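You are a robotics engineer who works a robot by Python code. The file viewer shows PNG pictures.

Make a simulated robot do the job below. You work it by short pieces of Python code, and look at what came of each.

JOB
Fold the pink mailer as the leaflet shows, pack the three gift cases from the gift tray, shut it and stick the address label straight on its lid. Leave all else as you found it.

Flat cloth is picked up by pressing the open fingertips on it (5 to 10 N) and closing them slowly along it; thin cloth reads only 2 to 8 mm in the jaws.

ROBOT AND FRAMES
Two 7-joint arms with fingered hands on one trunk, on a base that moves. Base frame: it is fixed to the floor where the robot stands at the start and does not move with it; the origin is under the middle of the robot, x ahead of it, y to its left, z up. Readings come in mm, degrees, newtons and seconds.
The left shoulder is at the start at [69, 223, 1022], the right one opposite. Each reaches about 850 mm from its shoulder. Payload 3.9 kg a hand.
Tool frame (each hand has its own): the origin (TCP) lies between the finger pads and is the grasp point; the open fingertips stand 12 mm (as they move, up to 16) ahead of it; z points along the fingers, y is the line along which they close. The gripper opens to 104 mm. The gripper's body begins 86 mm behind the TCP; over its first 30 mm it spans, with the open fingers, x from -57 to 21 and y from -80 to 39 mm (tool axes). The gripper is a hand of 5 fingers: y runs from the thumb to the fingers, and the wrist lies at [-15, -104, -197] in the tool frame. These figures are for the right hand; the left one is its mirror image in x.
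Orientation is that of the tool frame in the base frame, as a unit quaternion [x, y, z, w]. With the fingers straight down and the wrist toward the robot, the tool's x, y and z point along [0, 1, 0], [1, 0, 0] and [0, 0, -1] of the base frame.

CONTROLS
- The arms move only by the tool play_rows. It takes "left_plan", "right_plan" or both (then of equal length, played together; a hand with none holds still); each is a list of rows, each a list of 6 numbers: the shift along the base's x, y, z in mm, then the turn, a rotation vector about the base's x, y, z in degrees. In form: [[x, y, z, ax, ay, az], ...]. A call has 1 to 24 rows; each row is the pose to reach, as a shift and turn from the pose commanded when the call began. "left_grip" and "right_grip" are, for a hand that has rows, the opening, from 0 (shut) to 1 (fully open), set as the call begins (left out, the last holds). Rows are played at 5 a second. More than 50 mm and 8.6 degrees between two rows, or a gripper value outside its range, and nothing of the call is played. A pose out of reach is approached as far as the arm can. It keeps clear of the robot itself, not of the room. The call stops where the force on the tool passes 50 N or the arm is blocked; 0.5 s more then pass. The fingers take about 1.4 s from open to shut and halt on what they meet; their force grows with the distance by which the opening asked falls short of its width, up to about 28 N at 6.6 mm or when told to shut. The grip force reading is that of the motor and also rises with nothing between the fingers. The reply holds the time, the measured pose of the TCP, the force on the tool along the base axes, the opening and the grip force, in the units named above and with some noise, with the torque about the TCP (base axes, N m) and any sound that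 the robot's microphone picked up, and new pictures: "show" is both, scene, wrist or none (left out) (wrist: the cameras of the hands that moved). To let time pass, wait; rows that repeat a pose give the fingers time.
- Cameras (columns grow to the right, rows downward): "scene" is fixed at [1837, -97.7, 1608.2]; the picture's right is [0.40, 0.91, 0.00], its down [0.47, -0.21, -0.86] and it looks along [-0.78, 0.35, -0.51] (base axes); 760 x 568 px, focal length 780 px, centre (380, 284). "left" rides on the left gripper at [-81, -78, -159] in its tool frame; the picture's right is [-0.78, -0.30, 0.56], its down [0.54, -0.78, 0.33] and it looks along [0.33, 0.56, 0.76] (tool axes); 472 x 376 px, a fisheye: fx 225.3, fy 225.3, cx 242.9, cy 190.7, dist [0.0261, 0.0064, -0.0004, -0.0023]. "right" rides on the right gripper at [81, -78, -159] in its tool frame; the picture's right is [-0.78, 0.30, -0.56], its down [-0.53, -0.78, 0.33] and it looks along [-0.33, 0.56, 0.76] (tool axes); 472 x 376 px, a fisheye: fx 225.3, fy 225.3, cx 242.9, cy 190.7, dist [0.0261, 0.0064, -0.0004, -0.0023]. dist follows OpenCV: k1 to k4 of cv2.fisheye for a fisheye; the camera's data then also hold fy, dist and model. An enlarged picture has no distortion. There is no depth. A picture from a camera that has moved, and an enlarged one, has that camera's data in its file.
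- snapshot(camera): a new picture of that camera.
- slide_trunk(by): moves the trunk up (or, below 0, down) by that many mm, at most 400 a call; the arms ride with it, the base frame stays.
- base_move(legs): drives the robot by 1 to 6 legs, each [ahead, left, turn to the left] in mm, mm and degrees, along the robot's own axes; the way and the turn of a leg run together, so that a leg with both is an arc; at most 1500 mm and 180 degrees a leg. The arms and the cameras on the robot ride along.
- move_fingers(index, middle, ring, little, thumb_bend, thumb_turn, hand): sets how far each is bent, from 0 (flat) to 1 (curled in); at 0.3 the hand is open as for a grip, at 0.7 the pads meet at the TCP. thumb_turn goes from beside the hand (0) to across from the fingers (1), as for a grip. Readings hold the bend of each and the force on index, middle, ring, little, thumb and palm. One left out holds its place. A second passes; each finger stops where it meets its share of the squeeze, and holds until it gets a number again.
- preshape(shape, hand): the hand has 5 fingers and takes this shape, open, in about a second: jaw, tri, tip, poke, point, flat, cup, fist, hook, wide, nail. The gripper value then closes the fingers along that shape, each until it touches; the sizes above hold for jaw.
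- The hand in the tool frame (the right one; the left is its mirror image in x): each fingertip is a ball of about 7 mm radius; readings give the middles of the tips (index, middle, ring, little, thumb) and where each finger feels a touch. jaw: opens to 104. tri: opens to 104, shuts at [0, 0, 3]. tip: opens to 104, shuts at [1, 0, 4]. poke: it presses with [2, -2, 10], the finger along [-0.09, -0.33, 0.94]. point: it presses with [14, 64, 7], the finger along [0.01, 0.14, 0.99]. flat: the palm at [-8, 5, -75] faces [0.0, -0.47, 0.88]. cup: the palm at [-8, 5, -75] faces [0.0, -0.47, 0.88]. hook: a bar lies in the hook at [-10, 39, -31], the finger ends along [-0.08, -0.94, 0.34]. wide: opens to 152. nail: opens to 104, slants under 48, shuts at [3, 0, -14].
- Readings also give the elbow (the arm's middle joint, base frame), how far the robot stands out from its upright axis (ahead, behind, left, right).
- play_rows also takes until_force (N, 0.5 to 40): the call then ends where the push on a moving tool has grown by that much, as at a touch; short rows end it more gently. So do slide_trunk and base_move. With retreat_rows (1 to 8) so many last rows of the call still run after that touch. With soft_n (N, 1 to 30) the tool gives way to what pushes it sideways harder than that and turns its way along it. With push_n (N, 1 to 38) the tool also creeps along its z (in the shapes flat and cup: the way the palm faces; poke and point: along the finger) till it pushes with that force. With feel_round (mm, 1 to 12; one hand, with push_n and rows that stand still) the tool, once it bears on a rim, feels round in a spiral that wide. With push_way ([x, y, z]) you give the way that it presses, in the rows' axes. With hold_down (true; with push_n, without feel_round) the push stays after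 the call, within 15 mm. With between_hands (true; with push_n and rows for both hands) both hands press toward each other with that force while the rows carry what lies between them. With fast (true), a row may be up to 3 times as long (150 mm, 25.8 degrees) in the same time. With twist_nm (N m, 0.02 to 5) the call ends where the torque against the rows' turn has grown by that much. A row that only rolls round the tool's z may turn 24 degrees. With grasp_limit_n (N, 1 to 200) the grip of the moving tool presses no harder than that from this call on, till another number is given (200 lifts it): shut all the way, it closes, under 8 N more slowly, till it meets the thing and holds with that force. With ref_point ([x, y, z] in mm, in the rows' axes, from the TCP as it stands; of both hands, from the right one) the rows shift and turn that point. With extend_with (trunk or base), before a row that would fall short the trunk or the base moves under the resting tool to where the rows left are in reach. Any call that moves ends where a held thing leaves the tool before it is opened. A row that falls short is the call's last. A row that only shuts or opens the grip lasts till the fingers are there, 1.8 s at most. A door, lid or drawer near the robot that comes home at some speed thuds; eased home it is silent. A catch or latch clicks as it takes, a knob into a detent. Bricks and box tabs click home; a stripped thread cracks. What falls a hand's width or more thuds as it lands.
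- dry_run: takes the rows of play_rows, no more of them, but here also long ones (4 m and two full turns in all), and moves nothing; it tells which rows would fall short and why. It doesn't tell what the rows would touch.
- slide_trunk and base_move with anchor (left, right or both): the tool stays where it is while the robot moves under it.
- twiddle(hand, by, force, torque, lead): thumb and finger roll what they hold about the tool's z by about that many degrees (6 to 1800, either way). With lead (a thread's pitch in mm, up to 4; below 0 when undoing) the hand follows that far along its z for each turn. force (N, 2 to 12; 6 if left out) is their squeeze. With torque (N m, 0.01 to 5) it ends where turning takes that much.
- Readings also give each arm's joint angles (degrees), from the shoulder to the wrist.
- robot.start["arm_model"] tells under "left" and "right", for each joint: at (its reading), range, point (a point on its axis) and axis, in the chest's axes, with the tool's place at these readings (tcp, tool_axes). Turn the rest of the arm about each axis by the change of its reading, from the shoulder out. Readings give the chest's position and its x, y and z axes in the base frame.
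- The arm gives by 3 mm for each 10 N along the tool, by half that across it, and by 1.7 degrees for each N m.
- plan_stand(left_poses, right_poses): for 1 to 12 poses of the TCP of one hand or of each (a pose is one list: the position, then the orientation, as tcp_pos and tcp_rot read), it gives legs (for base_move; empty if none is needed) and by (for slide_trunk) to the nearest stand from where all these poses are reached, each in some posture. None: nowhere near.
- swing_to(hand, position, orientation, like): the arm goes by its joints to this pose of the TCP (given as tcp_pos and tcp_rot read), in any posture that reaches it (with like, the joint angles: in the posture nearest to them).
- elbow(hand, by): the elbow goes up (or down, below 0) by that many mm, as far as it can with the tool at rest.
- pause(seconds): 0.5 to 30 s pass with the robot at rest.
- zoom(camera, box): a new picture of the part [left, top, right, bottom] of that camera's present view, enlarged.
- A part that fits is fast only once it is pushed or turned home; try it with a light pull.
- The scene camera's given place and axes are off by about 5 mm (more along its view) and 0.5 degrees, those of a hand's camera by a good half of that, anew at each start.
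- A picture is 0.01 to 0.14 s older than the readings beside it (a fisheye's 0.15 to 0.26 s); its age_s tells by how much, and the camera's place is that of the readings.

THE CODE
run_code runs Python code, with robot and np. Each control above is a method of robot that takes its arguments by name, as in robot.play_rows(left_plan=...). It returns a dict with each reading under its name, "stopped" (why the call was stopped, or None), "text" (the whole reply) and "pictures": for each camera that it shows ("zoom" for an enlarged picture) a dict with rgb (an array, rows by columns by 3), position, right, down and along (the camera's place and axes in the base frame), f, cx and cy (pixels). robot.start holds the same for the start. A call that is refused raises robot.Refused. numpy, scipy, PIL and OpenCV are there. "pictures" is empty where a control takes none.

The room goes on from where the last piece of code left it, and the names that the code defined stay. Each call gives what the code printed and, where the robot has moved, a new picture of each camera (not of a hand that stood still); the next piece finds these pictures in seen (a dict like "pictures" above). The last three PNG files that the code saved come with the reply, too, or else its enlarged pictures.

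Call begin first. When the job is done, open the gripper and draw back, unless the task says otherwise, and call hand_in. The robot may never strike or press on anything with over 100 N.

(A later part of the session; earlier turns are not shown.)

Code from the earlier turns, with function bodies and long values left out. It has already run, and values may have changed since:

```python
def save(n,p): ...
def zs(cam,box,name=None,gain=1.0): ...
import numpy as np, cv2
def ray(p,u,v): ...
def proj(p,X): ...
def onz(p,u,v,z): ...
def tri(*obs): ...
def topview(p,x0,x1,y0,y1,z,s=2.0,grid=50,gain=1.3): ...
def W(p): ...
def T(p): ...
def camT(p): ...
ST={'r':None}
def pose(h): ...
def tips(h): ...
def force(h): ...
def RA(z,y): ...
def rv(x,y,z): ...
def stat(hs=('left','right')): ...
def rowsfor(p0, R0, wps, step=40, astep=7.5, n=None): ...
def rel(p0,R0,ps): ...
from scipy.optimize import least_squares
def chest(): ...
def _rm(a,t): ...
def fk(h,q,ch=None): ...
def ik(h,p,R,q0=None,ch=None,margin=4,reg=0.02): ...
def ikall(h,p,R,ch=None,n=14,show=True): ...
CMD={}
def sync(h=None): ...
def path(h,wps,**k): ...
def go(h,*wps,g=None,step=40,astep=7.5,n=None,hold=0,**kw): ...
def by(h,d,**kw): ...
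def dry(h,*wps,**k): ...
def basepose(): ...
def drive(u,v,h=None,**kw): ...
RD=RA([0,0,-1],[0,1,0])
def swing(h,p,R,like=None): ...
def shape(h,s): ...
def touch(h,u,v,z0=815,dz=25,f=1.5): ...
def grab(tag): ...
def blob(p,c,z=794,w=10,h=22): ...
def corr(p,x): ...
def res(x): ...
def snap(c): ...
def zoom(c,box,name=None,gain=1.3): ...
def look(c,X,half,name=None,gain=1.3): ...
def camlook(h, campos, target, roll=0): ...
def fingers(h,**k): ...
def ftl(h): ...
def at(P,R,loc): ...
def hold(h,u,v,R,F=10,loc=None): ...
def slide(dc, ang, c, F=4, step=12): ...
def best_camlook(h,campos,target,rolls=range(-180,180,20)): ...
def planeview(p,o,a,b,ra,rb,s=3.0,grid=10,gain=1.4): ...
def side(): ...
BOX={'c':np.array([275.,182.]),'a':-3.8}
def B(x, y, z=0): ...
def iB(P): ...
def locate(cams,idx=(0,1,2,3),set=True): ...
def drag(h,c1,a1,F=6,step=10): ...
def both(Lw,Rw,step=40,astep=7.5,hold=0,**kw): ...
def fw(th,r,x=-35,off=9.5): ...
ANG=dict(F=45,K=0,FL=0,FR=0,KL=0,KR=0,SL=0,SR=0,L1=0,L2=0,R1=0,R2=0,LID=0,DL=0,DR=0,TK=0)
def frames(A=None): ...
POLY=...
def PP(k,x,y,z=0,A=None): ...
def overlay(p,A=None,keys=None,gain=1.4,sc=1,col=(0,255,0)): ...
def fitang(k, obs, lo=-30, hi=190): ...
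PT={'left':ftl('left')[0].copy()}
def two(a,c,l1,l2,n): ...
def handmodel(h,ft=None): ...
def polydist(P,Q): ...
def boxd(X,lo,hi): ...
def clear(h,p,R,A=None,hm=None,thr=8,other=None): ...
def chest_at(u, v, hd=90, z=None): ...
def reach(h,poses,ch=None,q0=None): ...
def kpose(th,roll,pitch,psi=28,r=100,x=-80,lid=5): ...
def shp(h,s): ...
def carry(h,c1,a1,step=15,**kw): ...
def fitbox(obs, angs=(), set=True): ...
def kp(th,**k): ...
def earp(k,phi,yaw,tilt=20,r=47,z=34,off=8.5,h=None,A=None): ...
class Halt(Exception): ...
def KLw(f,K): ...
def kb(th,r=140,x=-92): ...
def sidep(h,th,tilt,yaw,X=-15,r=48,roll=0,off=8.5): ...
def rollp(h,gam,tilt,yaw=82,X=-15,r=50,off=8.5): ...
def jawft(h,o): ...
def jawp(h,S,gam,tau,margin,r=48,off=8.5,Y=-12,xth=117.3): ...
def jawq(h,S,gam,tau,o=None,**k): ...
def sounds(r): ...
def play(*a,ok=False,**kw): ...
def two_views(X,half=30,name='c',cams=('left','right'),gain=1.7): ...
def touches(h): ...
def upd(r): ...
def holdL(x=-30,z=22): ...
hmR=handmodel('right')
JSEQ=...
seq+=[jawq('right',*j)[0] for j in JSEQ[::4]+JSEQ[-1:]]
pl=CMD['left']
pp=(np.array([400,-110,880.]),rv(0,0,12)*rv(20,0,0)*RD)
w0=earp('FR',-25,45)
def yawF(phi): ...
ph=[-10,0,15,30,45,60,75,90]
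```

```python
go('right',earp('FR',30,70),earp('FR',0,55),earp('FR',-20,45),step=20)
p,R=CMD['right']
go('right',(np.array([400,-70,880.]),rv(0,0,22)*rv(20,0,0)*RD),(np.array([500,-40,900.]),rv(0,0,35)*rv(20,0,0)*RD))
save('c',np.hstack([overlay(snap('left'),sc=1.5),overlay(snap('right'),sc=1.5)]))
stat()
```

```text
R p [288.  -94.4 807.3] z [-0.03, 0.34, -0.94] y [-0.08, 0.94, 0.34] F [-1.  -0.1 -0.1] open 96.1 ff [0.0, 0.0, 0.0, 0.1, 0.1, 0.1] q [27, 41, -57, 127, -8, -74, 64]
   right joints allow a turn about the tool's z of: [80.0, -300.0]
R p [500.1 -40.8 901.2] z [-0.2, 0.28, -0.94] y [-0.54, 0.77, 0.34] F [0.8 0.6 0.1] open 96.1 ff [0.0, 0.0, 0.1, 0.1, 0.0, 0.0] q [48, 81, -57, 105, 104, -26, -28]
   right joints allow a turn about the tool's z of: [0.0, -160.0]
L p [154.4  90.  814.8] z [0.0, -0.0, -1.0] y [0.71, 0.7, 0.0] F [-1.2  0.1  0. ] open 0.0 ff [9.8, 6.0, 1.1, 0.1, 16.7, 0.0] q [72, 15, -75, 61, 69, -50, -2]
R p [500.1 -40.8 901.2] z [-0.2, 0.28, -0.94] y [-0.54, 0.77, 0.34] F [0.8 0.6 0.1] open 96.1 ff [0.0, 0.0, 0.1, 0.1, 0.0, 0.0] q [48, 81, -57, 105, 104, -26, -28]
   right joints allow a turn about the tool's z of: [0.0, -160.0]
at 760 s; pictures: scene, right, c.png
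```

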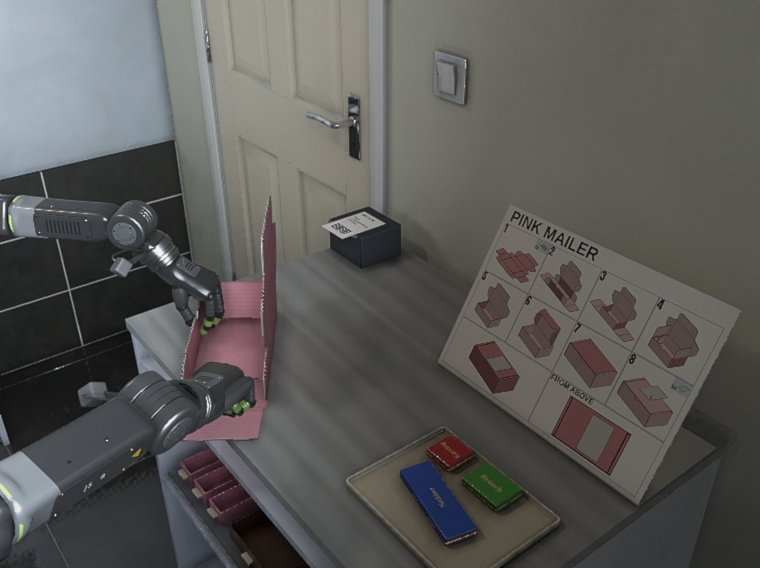

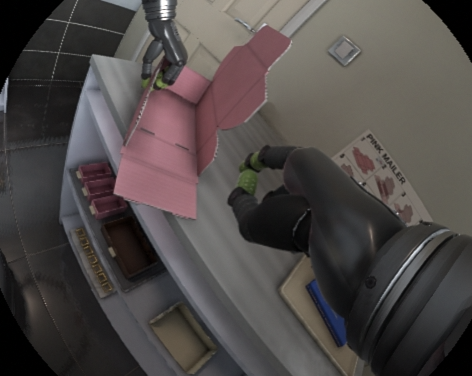

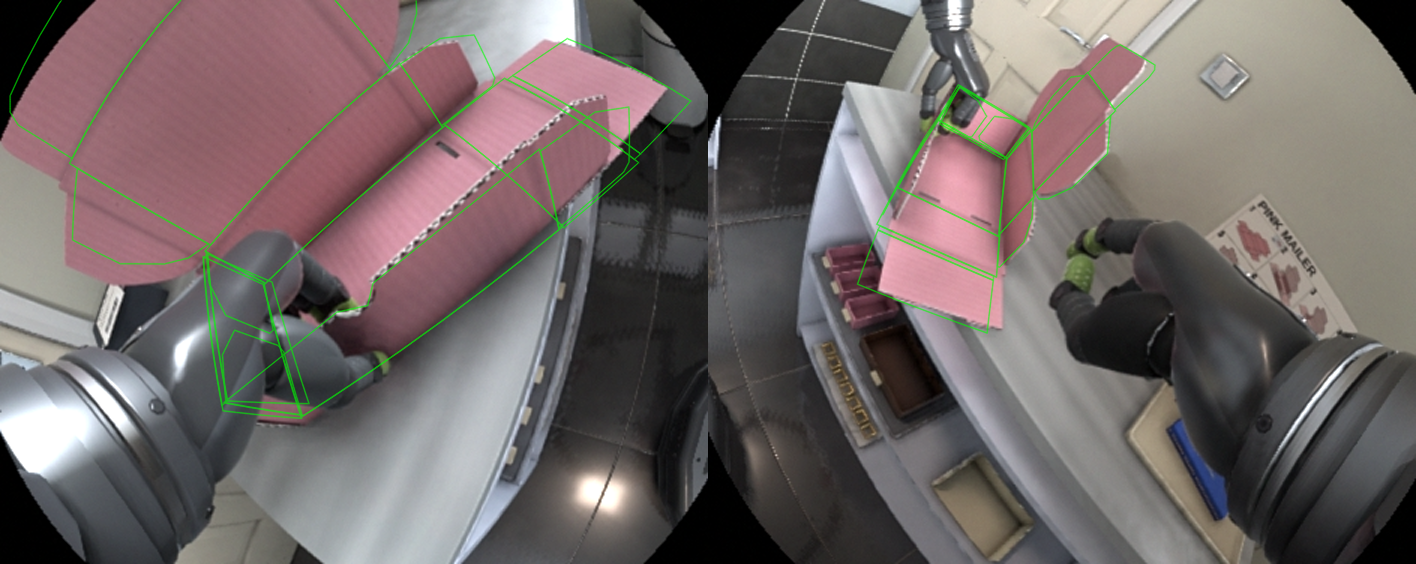

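```python
from scipy.ndimage import map_coordinates
def pinkmask(p):
    im=cv2.GaussianBlur(p['rgb'].astype(np.float32),(0,0),0.7); r,g,b=im[...,0],im[...,1],im[...,2]
    return ((r-g)/(r+g+10)>0.075)&(r>45)&((r-b)>4)&(b>g-6)
def edgepts(keys=None,step=5):
    out=[]
    for k in keys or POLY:
        P=np.array(POLY[k],float); P=np.vstack([P,P[:1]])
        Q=np.vstack([np.linspace(P[i],P[i+1],max(2,int(np.linalg.norm(P[i+1]-P[i])/step)),endpoint=False) for i in range(len(P)-1)])
        out.append((k,np.c_[Q,np.zeros(len(Q))]))
    return out
def wpts(E,A):
    Fr=frames(A); Rb=rv(0,0,BOX['a']); o=np.r_[BOX['c'],791.5]
    return [o+Rb.apply(Fr[k][0]+Fr[k][1].apply(Q)) for k,Q in E]
def occl(p,X):
    bad=np.zeros(len(X),bool); d=X-p['position']; L=np.linalg.norm(d,axis=1); d=d/L[:,None]
    for h in('left','right'):
        N,C,r=handmodel(h); pp,R=pose(h); S=pp+R.apply(C)
        el=T(ST['r'][h+'_elbow']); wr=pp+R.apply([-15 if h=='right' else 15,-104,-197]); S=np.vstack([S,np.linspace(wr,el,12)]); r=np.r_[r,np.full(12,45)]
        s=S-p['position']; D=np.linalg.norm(s,axis=1); ok=D>r+12
        s=s[ok]/D[ok,None]; ang=np.arccos(np.clip(d@s.T,-1,1)); 
        bad|=((ang<np.arcsin(np.clip((r[ok]+4)/D[ok],0,1))[None])&(D[ok][None]<L[:,None]+r[ok][None])).any(1)
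    return bad
def autofit(cams,angs=(),pos=True,it=5,name='fit',sc=1.5,show=True,prior=0.15):
    E=edgepts(); D=[]
    for p in cams:
        m=pinkmask(p).astype(np.uint8); m=cv2.morphologyEx(m,cv2.MORPH_CLOSE,np.ones((3,3),np.uint8))
        D.append(cv2.distanceTransform(1-m,cv2.DIST_L2,5)-cv2.distanceTransform(m,cv2.DIST_L2,5))
    x=np.r_[BOX['c'],BOX['a'],[ANG[k] for k in angs]]; x0=x.copy()
    def setx(x):
        if pos: BOX['c']=x[:2].copy();BOX['a']=float(x[2])
        ANG.update({k:float(v) for k,v in zip(angs,x[3:])})
    for i in range(it):
        setx(x); Xs=wpts(E,ANG); X=np.vstack(Xs); sel=[]
        for p in cams:
            H,Wd=p['rgb'].shape[:2]; M=np.zeros((H*2,Wd*2),np.uint8)
            for Y in Xs:
                uv=np.clip(proj(p,Y)*2-0.5,-3000,3000); cv2.fillPoly(M,[np.round(uv).astype(np.int32)],1)
            M=cv2.morphologyEx(M,cv2.MORPH_CLOSE,np.ones((7,7),np.uint8)); dt=cv2.distanceTransform(M,cv2.DIST_L2,5); uv=proj(p,X)
            s=(uv[:,0]>4)&(uv[:,0]<Wd-4)&(uv[:,1]>4)&(uv[:,1]<H-4)&((X-p['position'])@p['along']>20)
            if 'dist' in p: s&=np.hypot(uv[:,0]-p['cx'],uv[:,1]-p['cy'])<250
            s&=map_coordinates(dt,[uv[:,1]*2-.5,uv[:,0]*2-.5],order=1,mode='nearest')<2.2; s&=~occl(p,X); sel.append(s)
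        def f(x):
            setx(x); X=np.vstack(wpts(E,ANG)); o=[]
            for p,s,d in zip(cams,sel,D):
                if s.any():
                    uv=proj(p,X[s]); o.append((map_coordinates(d,[uv[:,1]-.5,uv[:,0]-.5],order=1,mode='nearest'))*np.linalg.norm(X[s]-p['position'],axis=1)/p['f'])
            return np.concatenate(o+[(x-x0)*prior])
        s=least_squares(f,x,loss='cauchy',f_scale=[8,5,3,2,1.5,1.5,1.5][min(i,6)],diff_step=None,x_scale=1.0,jac=lambda x:np.stack([(f(x+e*0.3)-f(x-e*0.3))/0.6 for e in np.eye(len(x))],1),max_nfev=15); x=s.x
    setx(x); print('box',np.round(BOX['c'],1),round(BOX['a'],1),{k:round(ANG[k],1) for k in angs},'n',[int(q.sum()) for q in sel],'med',np.median(np.abs(s.fun)).round(2))
    if show:
        ims=[overlay(p,sc=sc*376/p['rgb'].shape[0]) for p in cams]; h=min(i.shape[0] for i in ims); save(name,np.hstack([i[:h] for i in ims]))
import time; t=time.time()
cams=[snap('left'),snap('right')]
autofit(cams,angs=('K','F','FR'))
print(time.time()-t)
```

```text
box [210.7 125.9] -36.0 {'K': 88.9, 'F': 86.8, 'FR': -1.9} n [206, 381] med 1.88
9.525424718856812
at 760 s; pictures: fit.png
```

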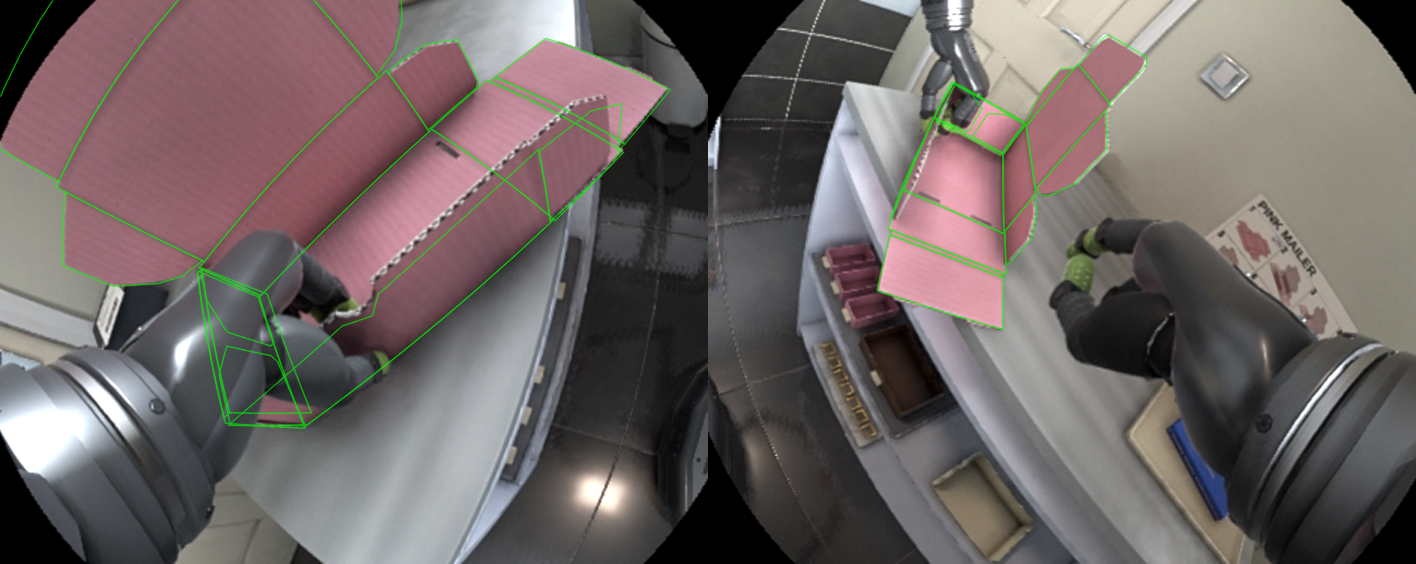

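```python
ANG['F']=92;ANG['FR']=0
sync()
carry('left',np.array([215,122.]),-41)
p,R=CMD['left']
go('left',(p,R),g=0.4,hold=4,grasp_limit_n=200)
go('left',(B(-15,-62,45),rv(0,0,BOX['a'])*RD),quiet=True)
fingers('left',index=.55,middle=.55,ring=.55,little=.55,thumb_bend=.1,thumb_turn=.85)
fingers('left',index=.55,middle=.55,ring=.55,little=.55,thumb_bend=.1,thumb_turn=.85)
print(ftl('left'))
autofit([snap('left'),snap('right')],angs=('K',),it=4)
hmH=handmodel('left'); locH=ftl('left')[:2].mean(0)
RHd=rv(0,0,BOX['a'])*RD
for x in(-25,-10,5):
    w=at(B(x,-46,10),RHd,locH); print(x,clear('left',*w,hm=hmH))
    for f in(-20,0,45,90,133): print('   ',f,{k:v for k,v in clear('right',*earp('FR',f,yawF(f)),A={'FR':f},hm=hmR,other=(hmH,*w)).items() if 'hands' in k})
```

```text
L p [155.7  92.6 812.8] z [0.0, 0.0, -1.0] y [0.77, 0.64, 0.0] F [-0.3  0.4 -0.8] open 0.0 ff [10.5, 5.7, 0.6, 0.0, 16.6, 0.0] q [72, 14, -74, 58, 74, -51, -12]
   left joints allow a turn about the tool's z of: [30.0, -110.0]
L p [155.4  92.5 812.8] z [0.0, 0.0, -1.0] y [0.77, 0.64, 0.0] F [-0.6  0.2  0.7] open 41.3 ff [0.0, 0.0, 0.0, 0.0, 0.1, 0.1] q [72, 14, -74, 58, 74, -51, -12]
   left joints allow a turn about the tool's z of: [30.0, -110.0]
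[[ -6.5  25.7   4.9]
 [ 11.5  26.9   4.6]
 [ 27.2  26.6  -0.4]
 [ 41.9  29.  -12.5]
 [-23.5 -75.6  -6.4]]
box [214.5 126.9] -39.4 {'K': 90.1} n [210, 443] med 2.06
-25 {'B:ringD': 5, 'B:idxD': 0, 'B:midD': 0, 'table:idxD': 3, 'table:midD': 3}
    -20 {}
    0 {}
    45 {}
    90 {}
    133 {}
-10 {'B:ringD': 5, 'B:idxD': 0, 'B:midD': 0, 'table:idxD': 3, 'table:midD': 3}
    -20 {}
    0 {}
    45 {}
    90 {}
    133 {}
5 {'B:ringD': 5, 'B:idxD': 0, 'B:midD': 0, 'table:idxD': 3, 'table:midD': 3}
    -20 {}
    0 {}
    45 {}
    90 {}
    133 {}
at 767 s; pictures: scene, left, fit.png
```

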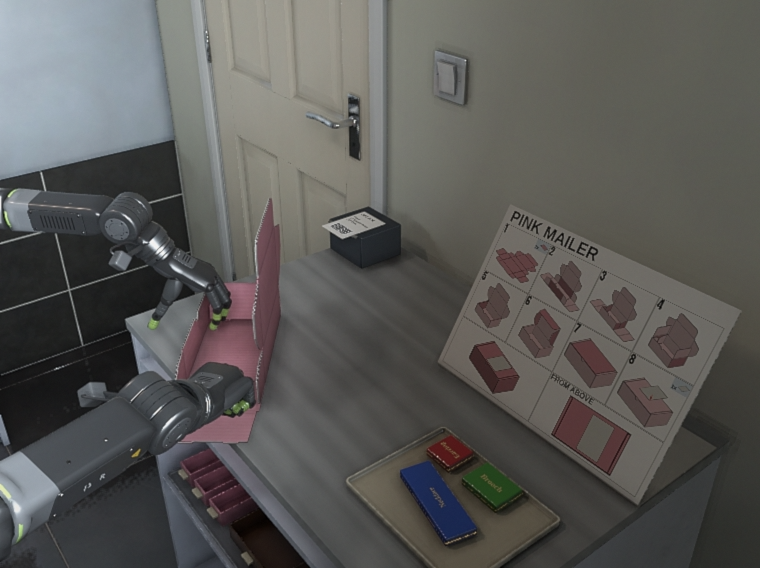

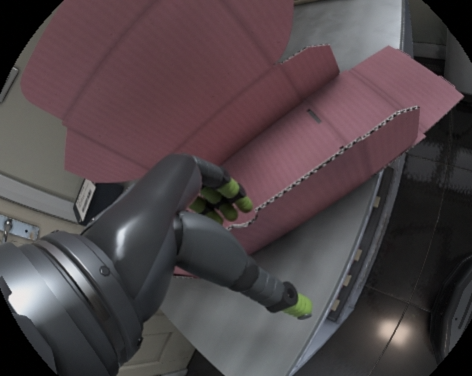

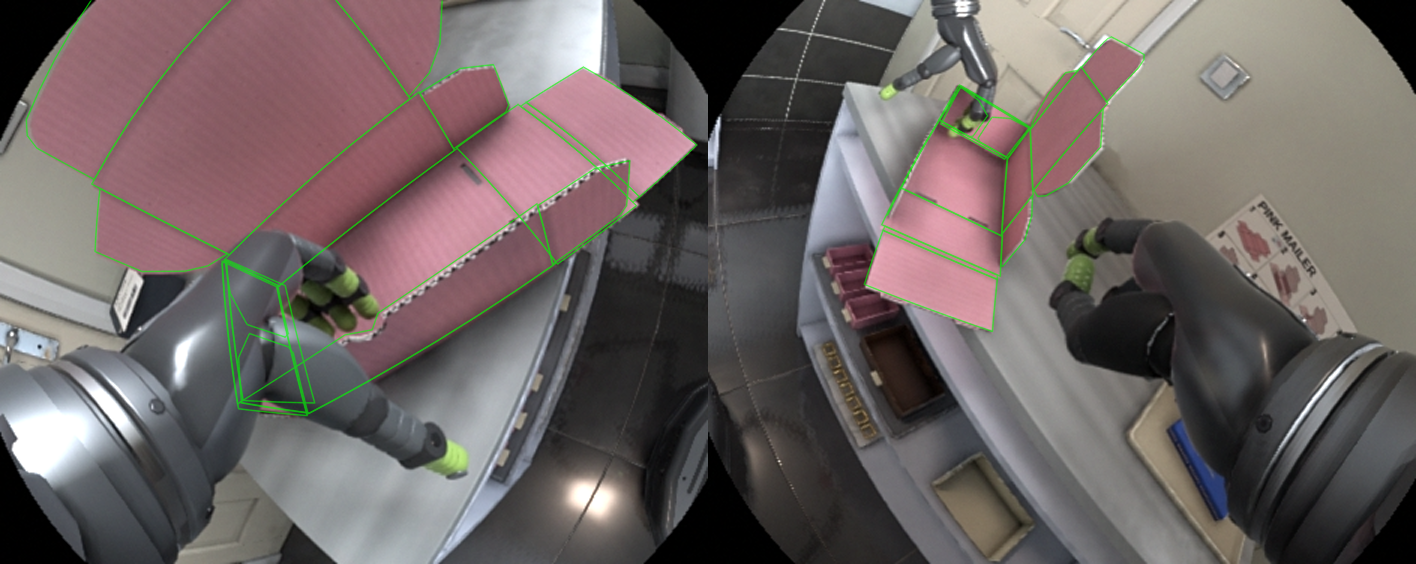

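```python
P=B(0,-44,0)
hold('left',P[0],P[1],RHd,F=24,loc=locH)
w0=earp('FR',-22,45)
go('right',(np.array([400,-90,875.]),rv(0,0,15)*rv(20,0,0)*RD),(w0[0]+[15,-15,20],w0[1]),w0)
go('right',*[earp('FR',f,yawF(f)) for f in [-10,0,15,30,45]],step=12)
save('a',np.hstack([overlay(snap('left'),A={**ANG,'FR':45},sc=1.5),overlay(snap('scene'),A={**ANG,'FR':45},sc=2)[400:964,200:900]]))
stat(('left',))
```

```text
L p [171.4  73.1 803.9] z [0.02, 0.03, -1.0] y [0.63, 0.78, 0.03] F [-4.7 -2.8 23.3] open 89.7 ff [11.8, 11.3, 0.0, 0.0, 0.0, 0.0] q [70, 16, -77, 68, 58, -49, 14]
   left joints allow a turn about the tool's z of: [50.0, -100.0]
[192.7  89.  799.8]
R p [289.5 -92.6 806.3] z [-0.03, 0.34, -0.94] y [-0.09, 0.94, 0.34] F [ 0.4 -0.1  0.4] open 96.1 ff [0.0, 0.1, 0.1, 0.0, 0.1, 0.0] q [25, 39, -53, 126, -7, -72, 60]
   right joints allow a turn about the tool's z of: [80.0, -300.0]
R p [333.8 -42.7 802.6] z [-0.12, 0.33, -0.94] y [-0.33, 0.88, 0.35] F [-0.2  0.  -0.5] open 0.0 ff [0.9, 0.0, 0.1, 0.0, 0.0, 0.1] q [32, 52, -52, 116, 14, -45, 48]
   right joints allow a turn about the tool's z of: [120.0, -30.0]
L p [175.6  75.2 804.6] z [0.03, 0.03, -1.0] y [0.63, 0.77, 0.05] F [-0.3 -0.1 27.2] open 86.2 ff [19.3, 7.8, 0.0, 0.0, 0.1, 0.0] q [70, 15, -76, 68, 57, -49, 14]
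   right joints allow a turn about the tool's z of: [120.0, -30.0]
at 776 s; pictures: scene, right, left, a.png
```

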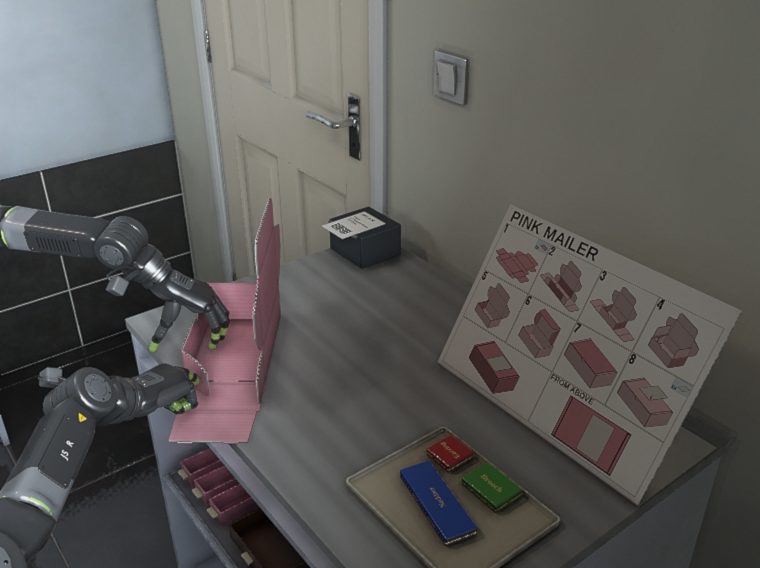

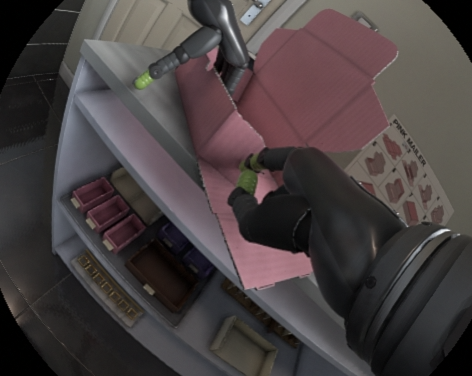

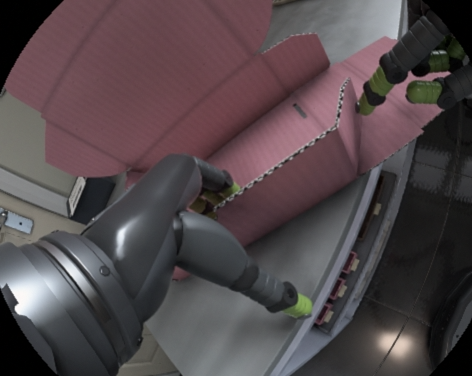

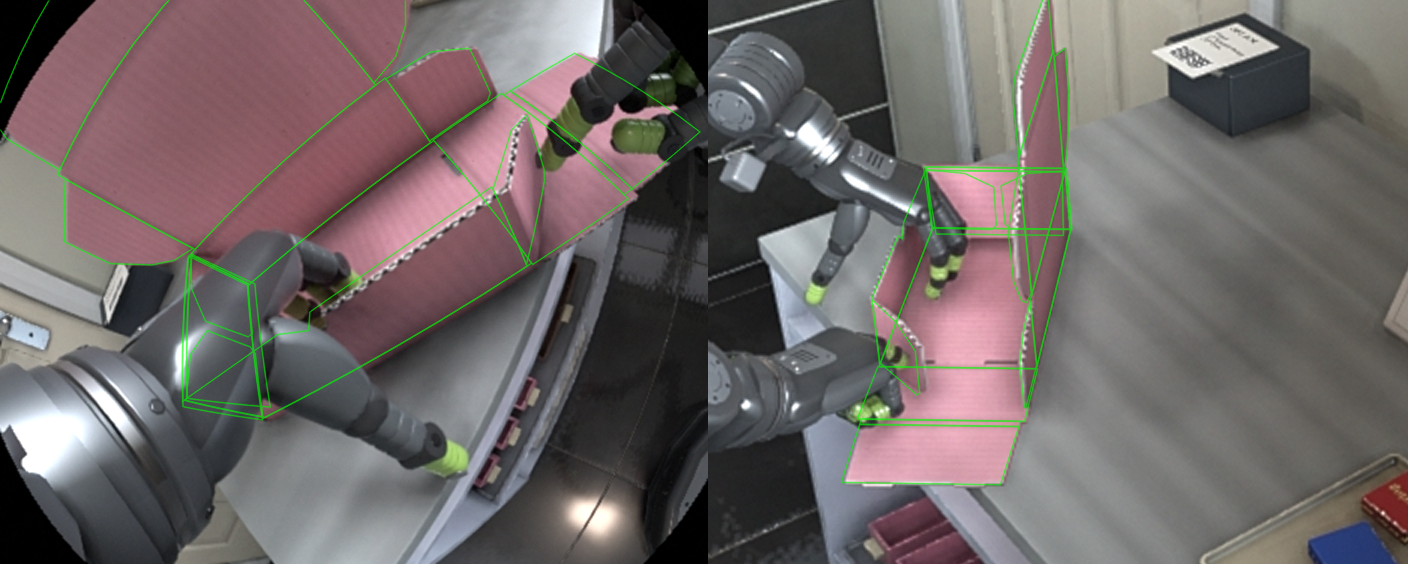

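```python
def pic(name,A=None,keys=None):
    A={**ANG,**(A or {})}
    save(name,np.hstack([overlay(snap('left'),A=A,sc=1.5,keys=keys),overlay(snap('scene'),A=A,sc=2,keys=keys)[380:944,200:900]]))
go('right',*[earp('FR',f,yawF(f)) for f in [60,75,90,105,120,131]],step=12,hold=2)
pic('b',{'FR':131})
go('right',*[earp('FR',f,85) for f in [115,95,75,60]],step=14)
pic('c',{'FR':90})
```

```text
R p [314.5  35.5 803. ] z [-0.27, 0.22, -0.94] y [-0.73, 0.59, 0.34] F [ 1.3 -0.1  0.1] open 0.0 ff [1.0, 0.0, 0.0, 0.0, 0.0, 0.0] q [66, 48, -83, 85, 104, -21, -37]
   right joints allow a turn about the tool's z of: [0.0, -140.0]
R p [352.4 -10.2 803.6] z [-0.25, 0.24, -0.94] y [-0.67, 0.66, 0.35] F [-0.2 -0.3 -1.2] open 0.0 ff [0.1, 0.0, 0.0, 0.0, 0.0, 0.0] q [67, 58, -90, 98, 83, -13, -12]
   right joints allow a turn about the tool's z of: [0.0, 0.0]
at 782 s; pictures: scene, right, b.png, c.png
```

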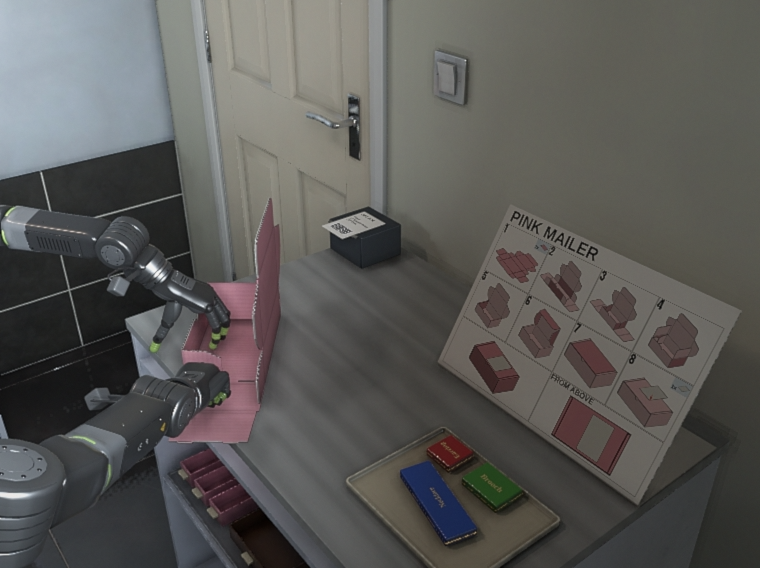

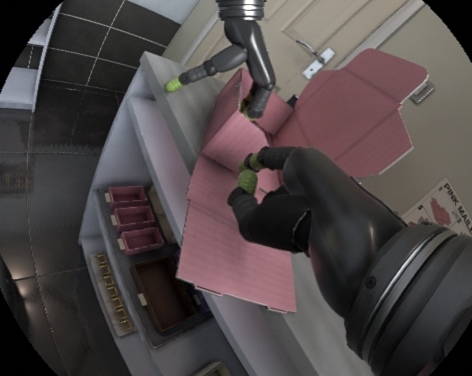

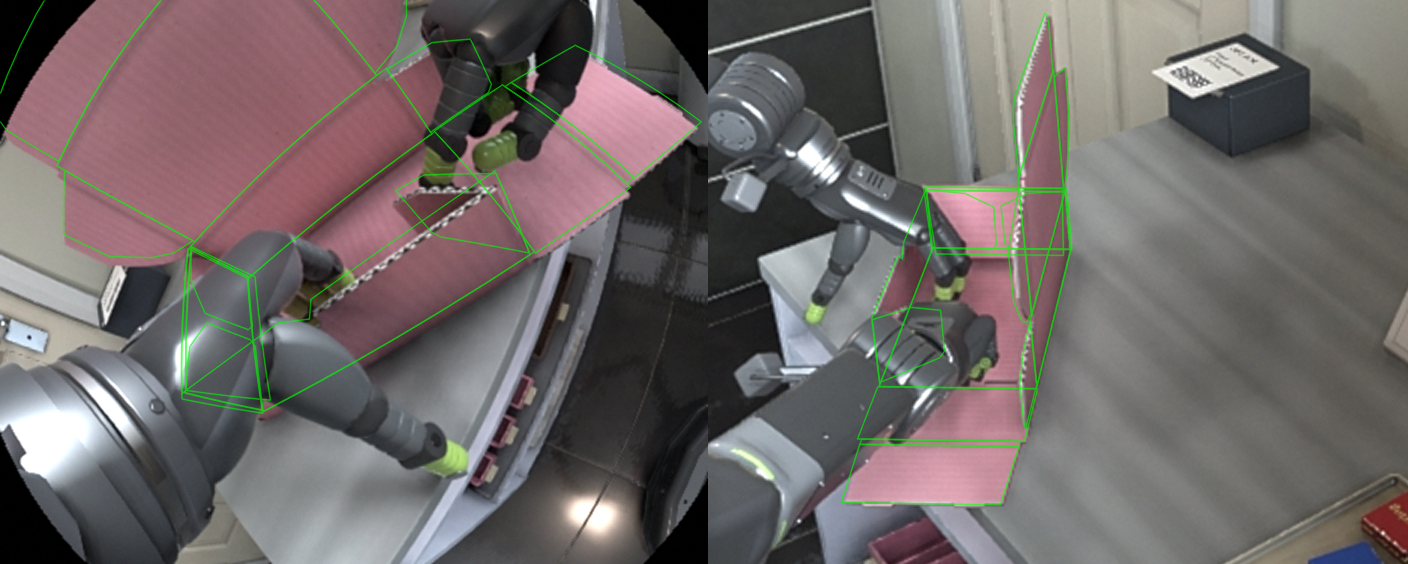

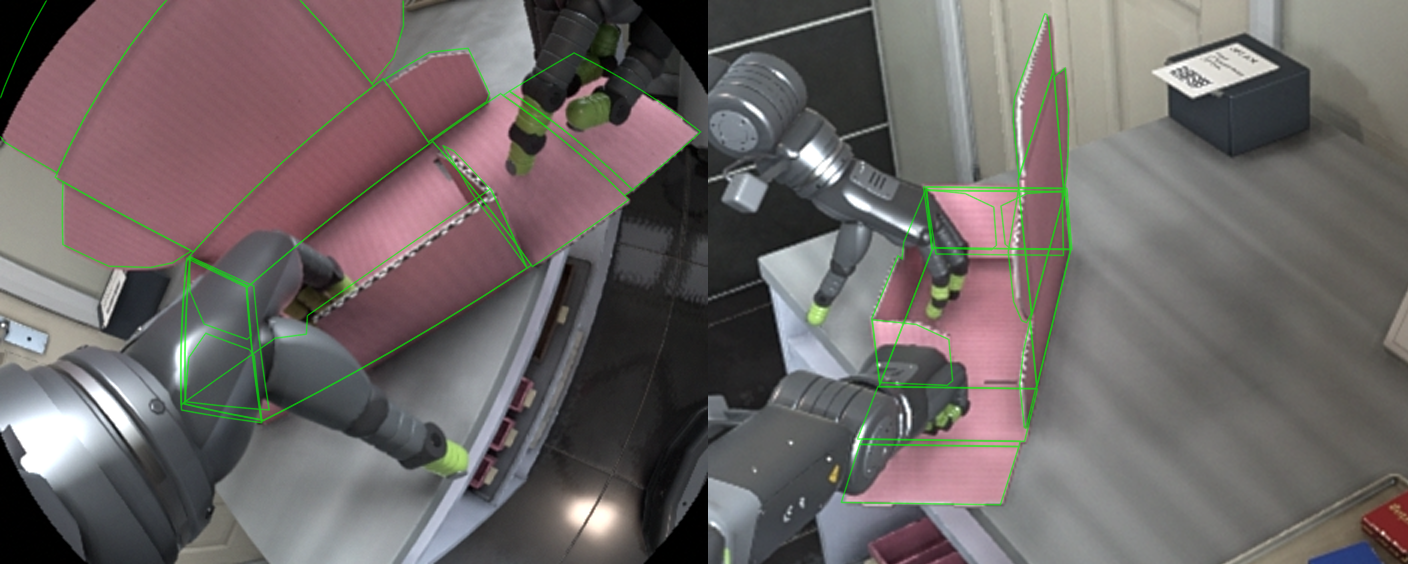

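```python
ANG['FR']=90; ANG['F']=90
Rk=rv(0,0,BOX['a']+85)*rv(25,0,0)*RD
def tipw(x,y,z,R,h='right'): return at(B(x,y,z),R,PT[h])
Wk=[tipw(165,-25,36,Rk),tipw(192,10,33,Rk),tipw(195,92,30,Rk),earp('KR',-22,85,25,z=27)]
oth=(handmodel('left'),*pose('left'))
for w in path('right',Wk,step=15): 
    c=clear('right',*w,hm=hmR,other=oth)
    if c: print(iB(w[0]+w[1].apply(PT['right'])).round(),c)
for f in(-10,0,15,30,45,60,75,90,105,120,131): print(f,clear('right',*earp('KR',f,85,25,z=27),A={'KR':f},hm=hmR,other=oth))
dry('right',*Wk,*[earp('KR',f,85,25,z=27) for f in(0,45,90,131)]);
```

```text
-10 {'KR:idx': -1, 'KR:idxD': 1}
0 {'KR:idx': 1, 'KR:idxD': 1}
15 {'KR:idx': 2, 'KR:idxD': 1}
30 {'KR:idx': 3, 'KR:idxD': 1}
45 {'KR:idx': 3, 'KR:idxD': 1}
60 {'KR:idx': 4, 'KR:idxD': 1}
75 {'KR:idx': 4, 'KR:idxD': 1}
90 {'KR:idx': 4, 'KR:idxD': 1}
105 {'KR:idx': 3, 'KR:idxD': 1}
120 {'KR:idx': 2, 'KR:idxD': 1}
131 {'KR:idx': 2, 'KR:idxD': 0, 'DR:ring': 6, 'DR:palm': 5}
every row is in reach
at 782 s; pictures: scene
```

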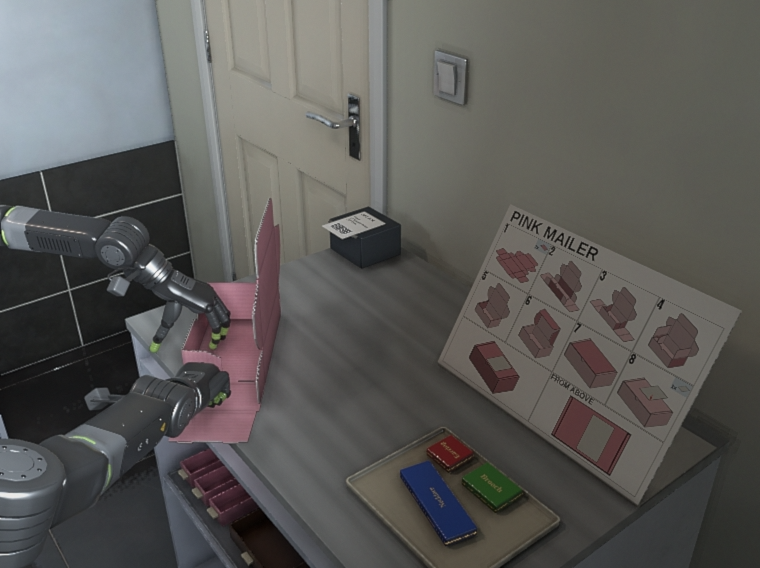

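```python
go('right',*Wk,step=25)
pic('a')
go('right',*[earp('KR',f,85,25,z=27) for f in(-10,0,15,30,45,60)],step=12)
pic('b',{'KR':60})
```

```text
R p [434.7  78.5 787.9] z [-0.3, 0.3, -0.91] y [-0.65, 0.64, 0.42] F [ 1.  -0.8  0.7] open 0.0 ff [0.0, 0.1, 0.0, 0.1, 0.0, 0.1] q [51, 48, -59, 66, 124, -34, -70]
   right joints allow a turn about the tool's z of: [20.0, -50.0]
R p [386.8  38.4 790.7] z [-0.3, 0.3, -0.9] y [-0.64, 0.64, 0.43] F [ 2.  -0.9  0.6] open 96.0 ff [1.2, 0.0, 0.0, 0.1, 0.0, 0.0] q [51, 54, -67, 82, 118, -21, -58]
   right joints allow a turn about the tool's z of: [0.0, -140.0]
at 788 s; pictures: scene, right, left, a.png, b.png
```

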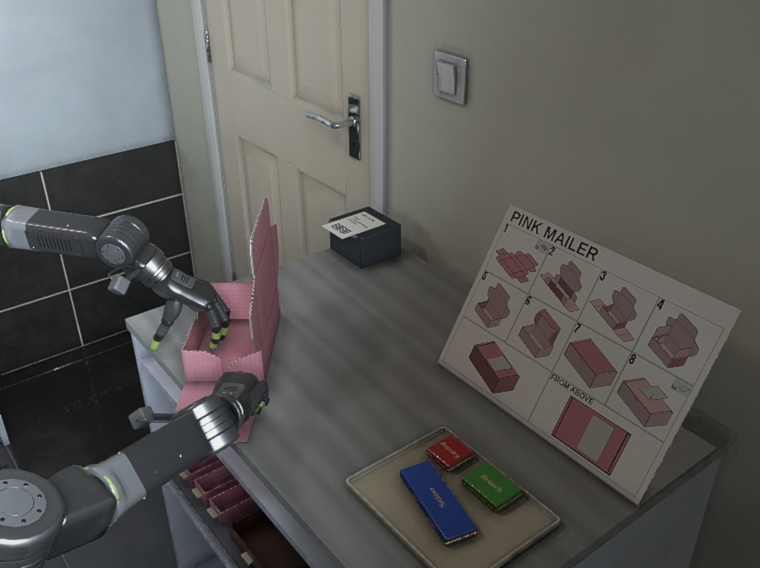

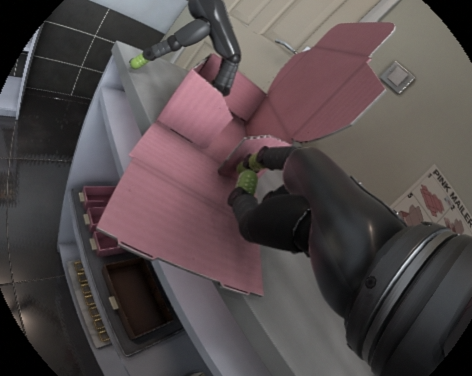

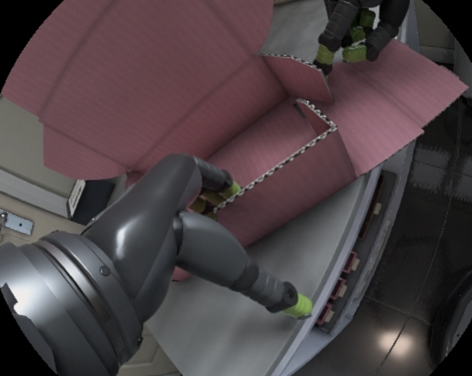

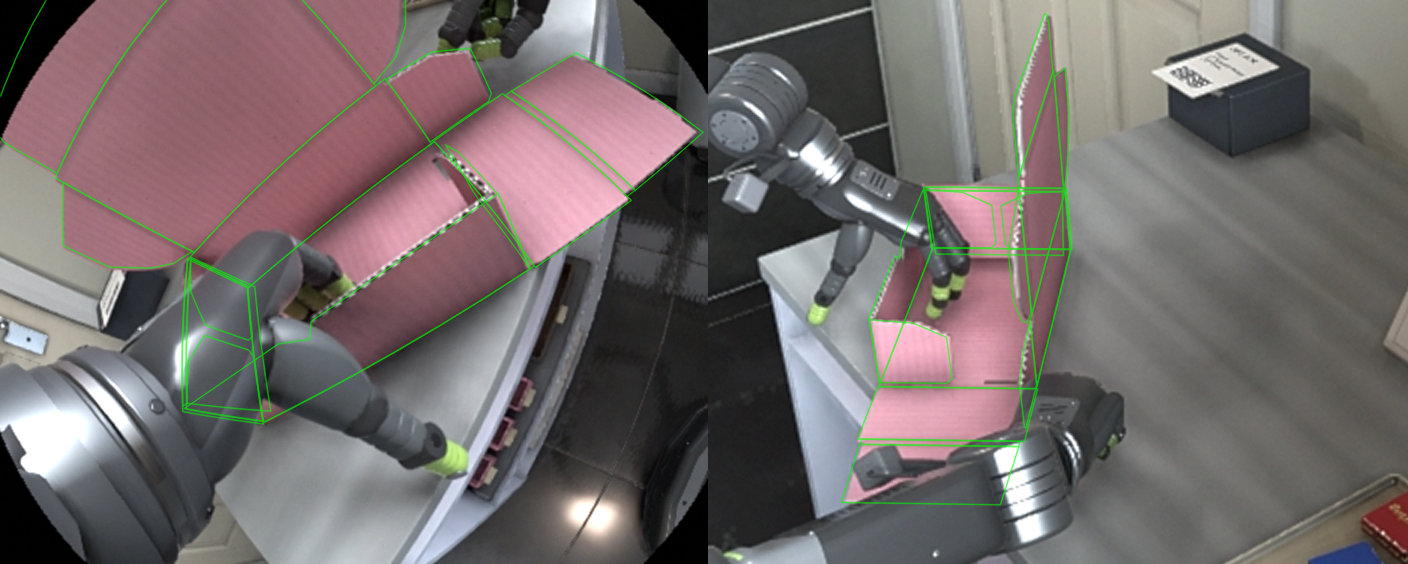

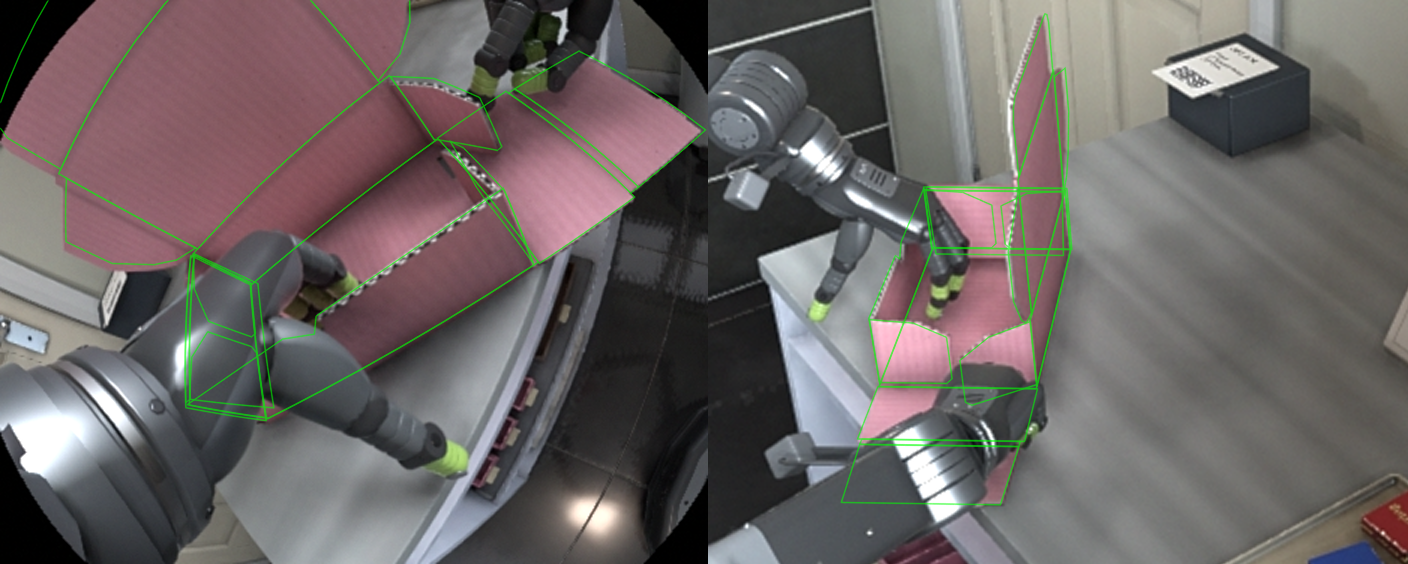

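```python
ANG['K']=91
for f,y in((90,82),(105,80),(120,78),(131,78)): print(f,clear('right',*earp('KR',f,y,25,z=27),A={'KR':f},hm=hmR,other=oth))
go('right',*[earp('KR',f,y,25,z=27) for f,y in((75,84),(90,82),(105,80),(120,78),(131,78))],step=12,hold=2)
pic('a',{'KR':131})
go('right',*[earp('KR',f,y,25,z=27) for f,y in((115,79),(95,80),(75,80))],tipw(150,10,30,rv(0,0,BOX['a']+80)*rv(25,0,0)*RD),step=14)
pic('b',{'KR':90})
```

```text
90 {'KR:idx': 4, 'KR:idxD': 1}
105 {'KR:idx': 3, 'KR:idxD': 1}
120 {'KR:idx': 3, 'KR:idxD': 1}
131 {'KR:idx': 2, 'KR:idxD': 1}
R p [337.5  60.2 790.6] z [-0.26, 0.33, -0.91] y [-0.57, 0.71, 0.42] F [ 0.7 -1.4  0.4] open 0.0 ff [1.0, 0.0, 0.1, 0.0, 0.0, 0.1] q [84, 46, -118, 84, 108, 7, -20]
   right joints allow a turn about the tool's z of: [0.0, 0.0]
R p [383.8   7.1 793.5] z [-0.28, 0.32, -0.9] y [-0.59, 0.69, 0.43] F [-0.6 -0.2  0.3] open 96.0 ff [0.1, 0.0, 0.0, 0.0, 0.0, 0.0] q [84, 58, -117, 94, 78, 7, 3]
   right joints allow a turn about the tool's z of: [0.0, 0.0]
at 794 s; pictures: scene, right, a.png, b.png
```

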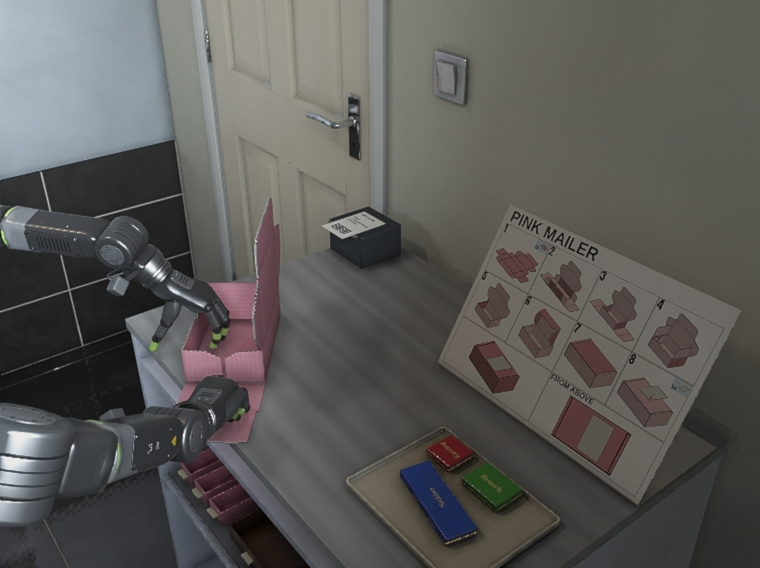

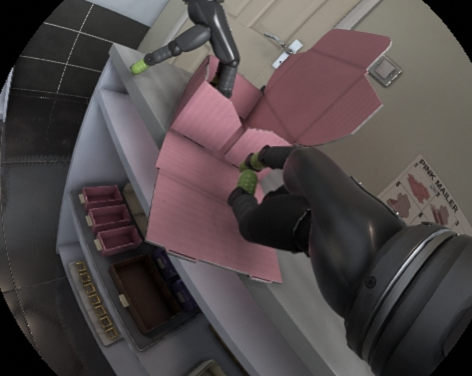

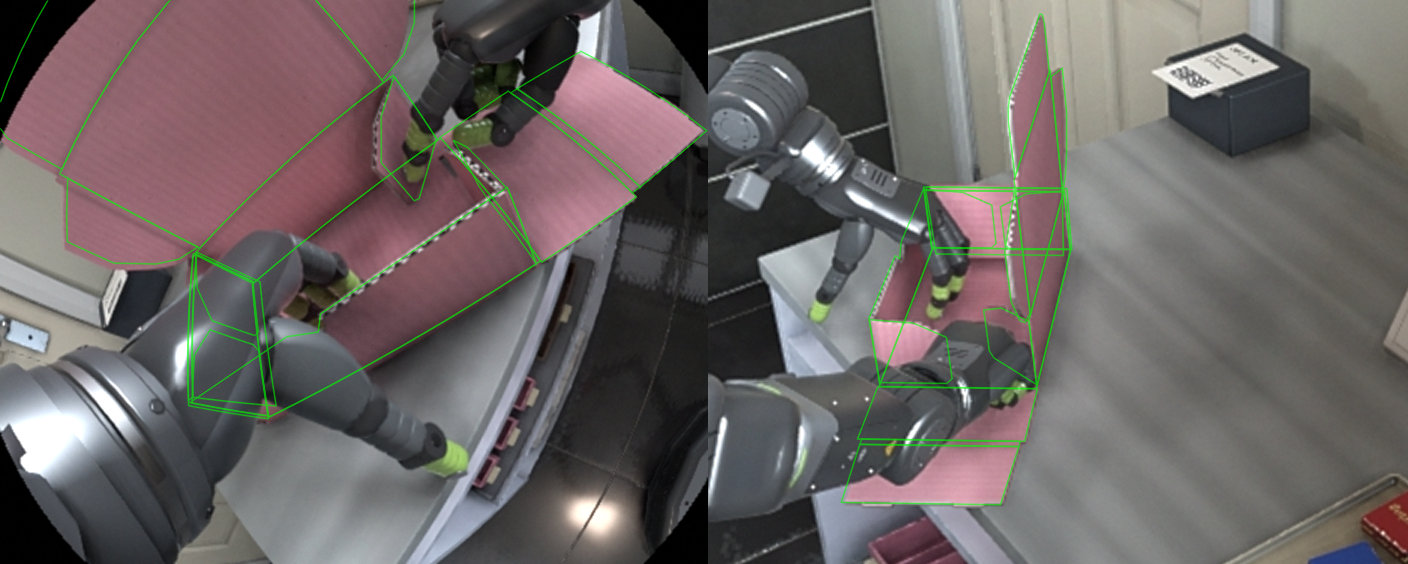

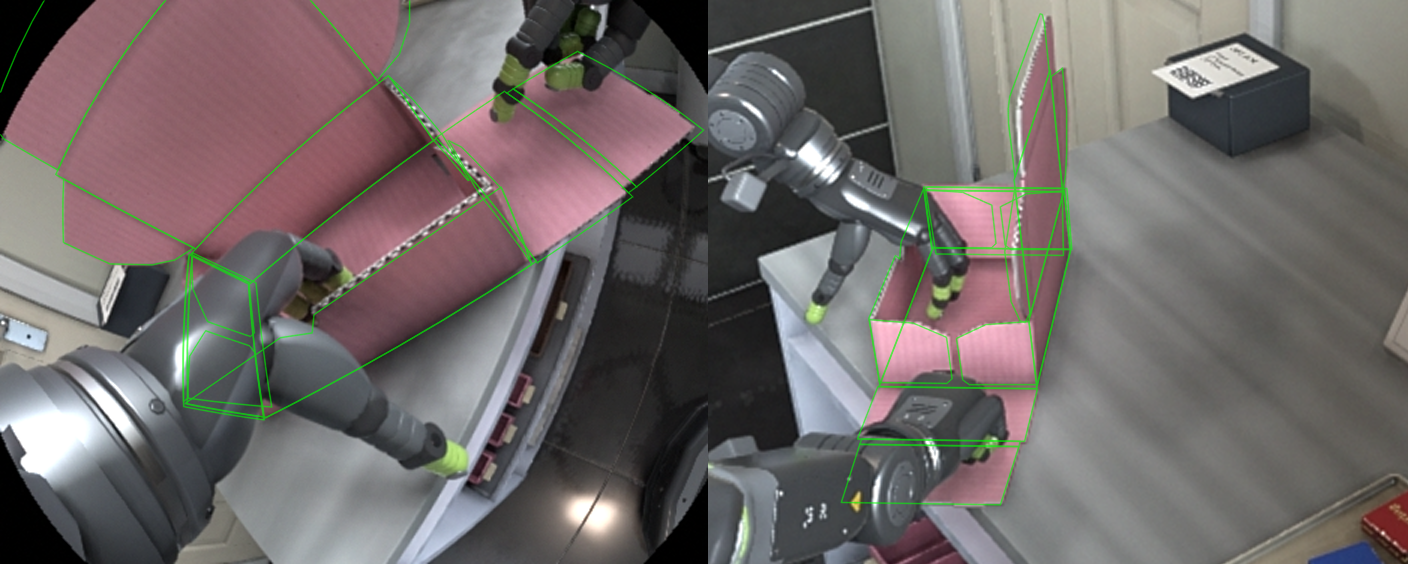

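```python
ANG['KR']=90; ANG['K']=89.7
Rn=rv(0,0,BOX['a']+62)*rv(35,0,0)*RD
Wn=[tipw(165,10,80,rv(0,0,BOX['a']+72)*rv(30,0,0)*RD),tipw(140,40,140,Rn),tipw(138,56,140,Rn)]
oth=(handmodel('left'),*pose('left'))
for w in path('right',Wn,step=15): 
    c=clear('right',*w,hm=hmR,other=oth)
    if c: print(iB(w[0]+w[1].apply(PT['right'])).round(),c)
go('right',*Wn,step=25)
go('right',tipw(138,72,140,Rn),step=4)
pic('a')
go('right',tipw(145,40,140,Rn),step=12)
pic('b')
```

```text
[138.  56. 140.] {'DR:idx': 4, 'DR:idxD': 3}
R p [389.3  44.5 894.2] z [-0.22, 0.53, -0.82] y [-0.31, 0.76, 0.58] F [-0.1  0.7 -0.3] open 96.0 ff [0.0, 0.0, 0.0, 0.0, 0.1, 0.1] q [103, 57, -132, 106, 148, 29, -51]
   right joints allow a turn about the tool's z of: [20.0, -20.0]
R p [398.3  53.7 895.1] z [-0.22, 0.54, -0.82] y [-0.31, 0.76, 0.58] F [0.  1.  0.3] open 96.0 ff [0.0, 0.1, 0.0, 0.1, 0.0, 0.1] q [102, 57, -130, 103, 146, 26, -49]
   right joints allow a turn about the tool's z of: [20.0, -10.0]
R p [385.3  24.  894.9] z [-0.22, 0.54, -0.82] y [-0.31, 0.76, 0.58] F [ 1.  -0.1 -0.3] open 96.0 ff [0.0, 0.0, 0.0, 0.0, 0.0, 0.0] q [104, 58, -133, 110, 149, 32, -53]
   right joints allow a turn about the tool's z of: [20.0, -20.0]
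at 799 s; pictures: scene, right, left, a.png, b.png
```

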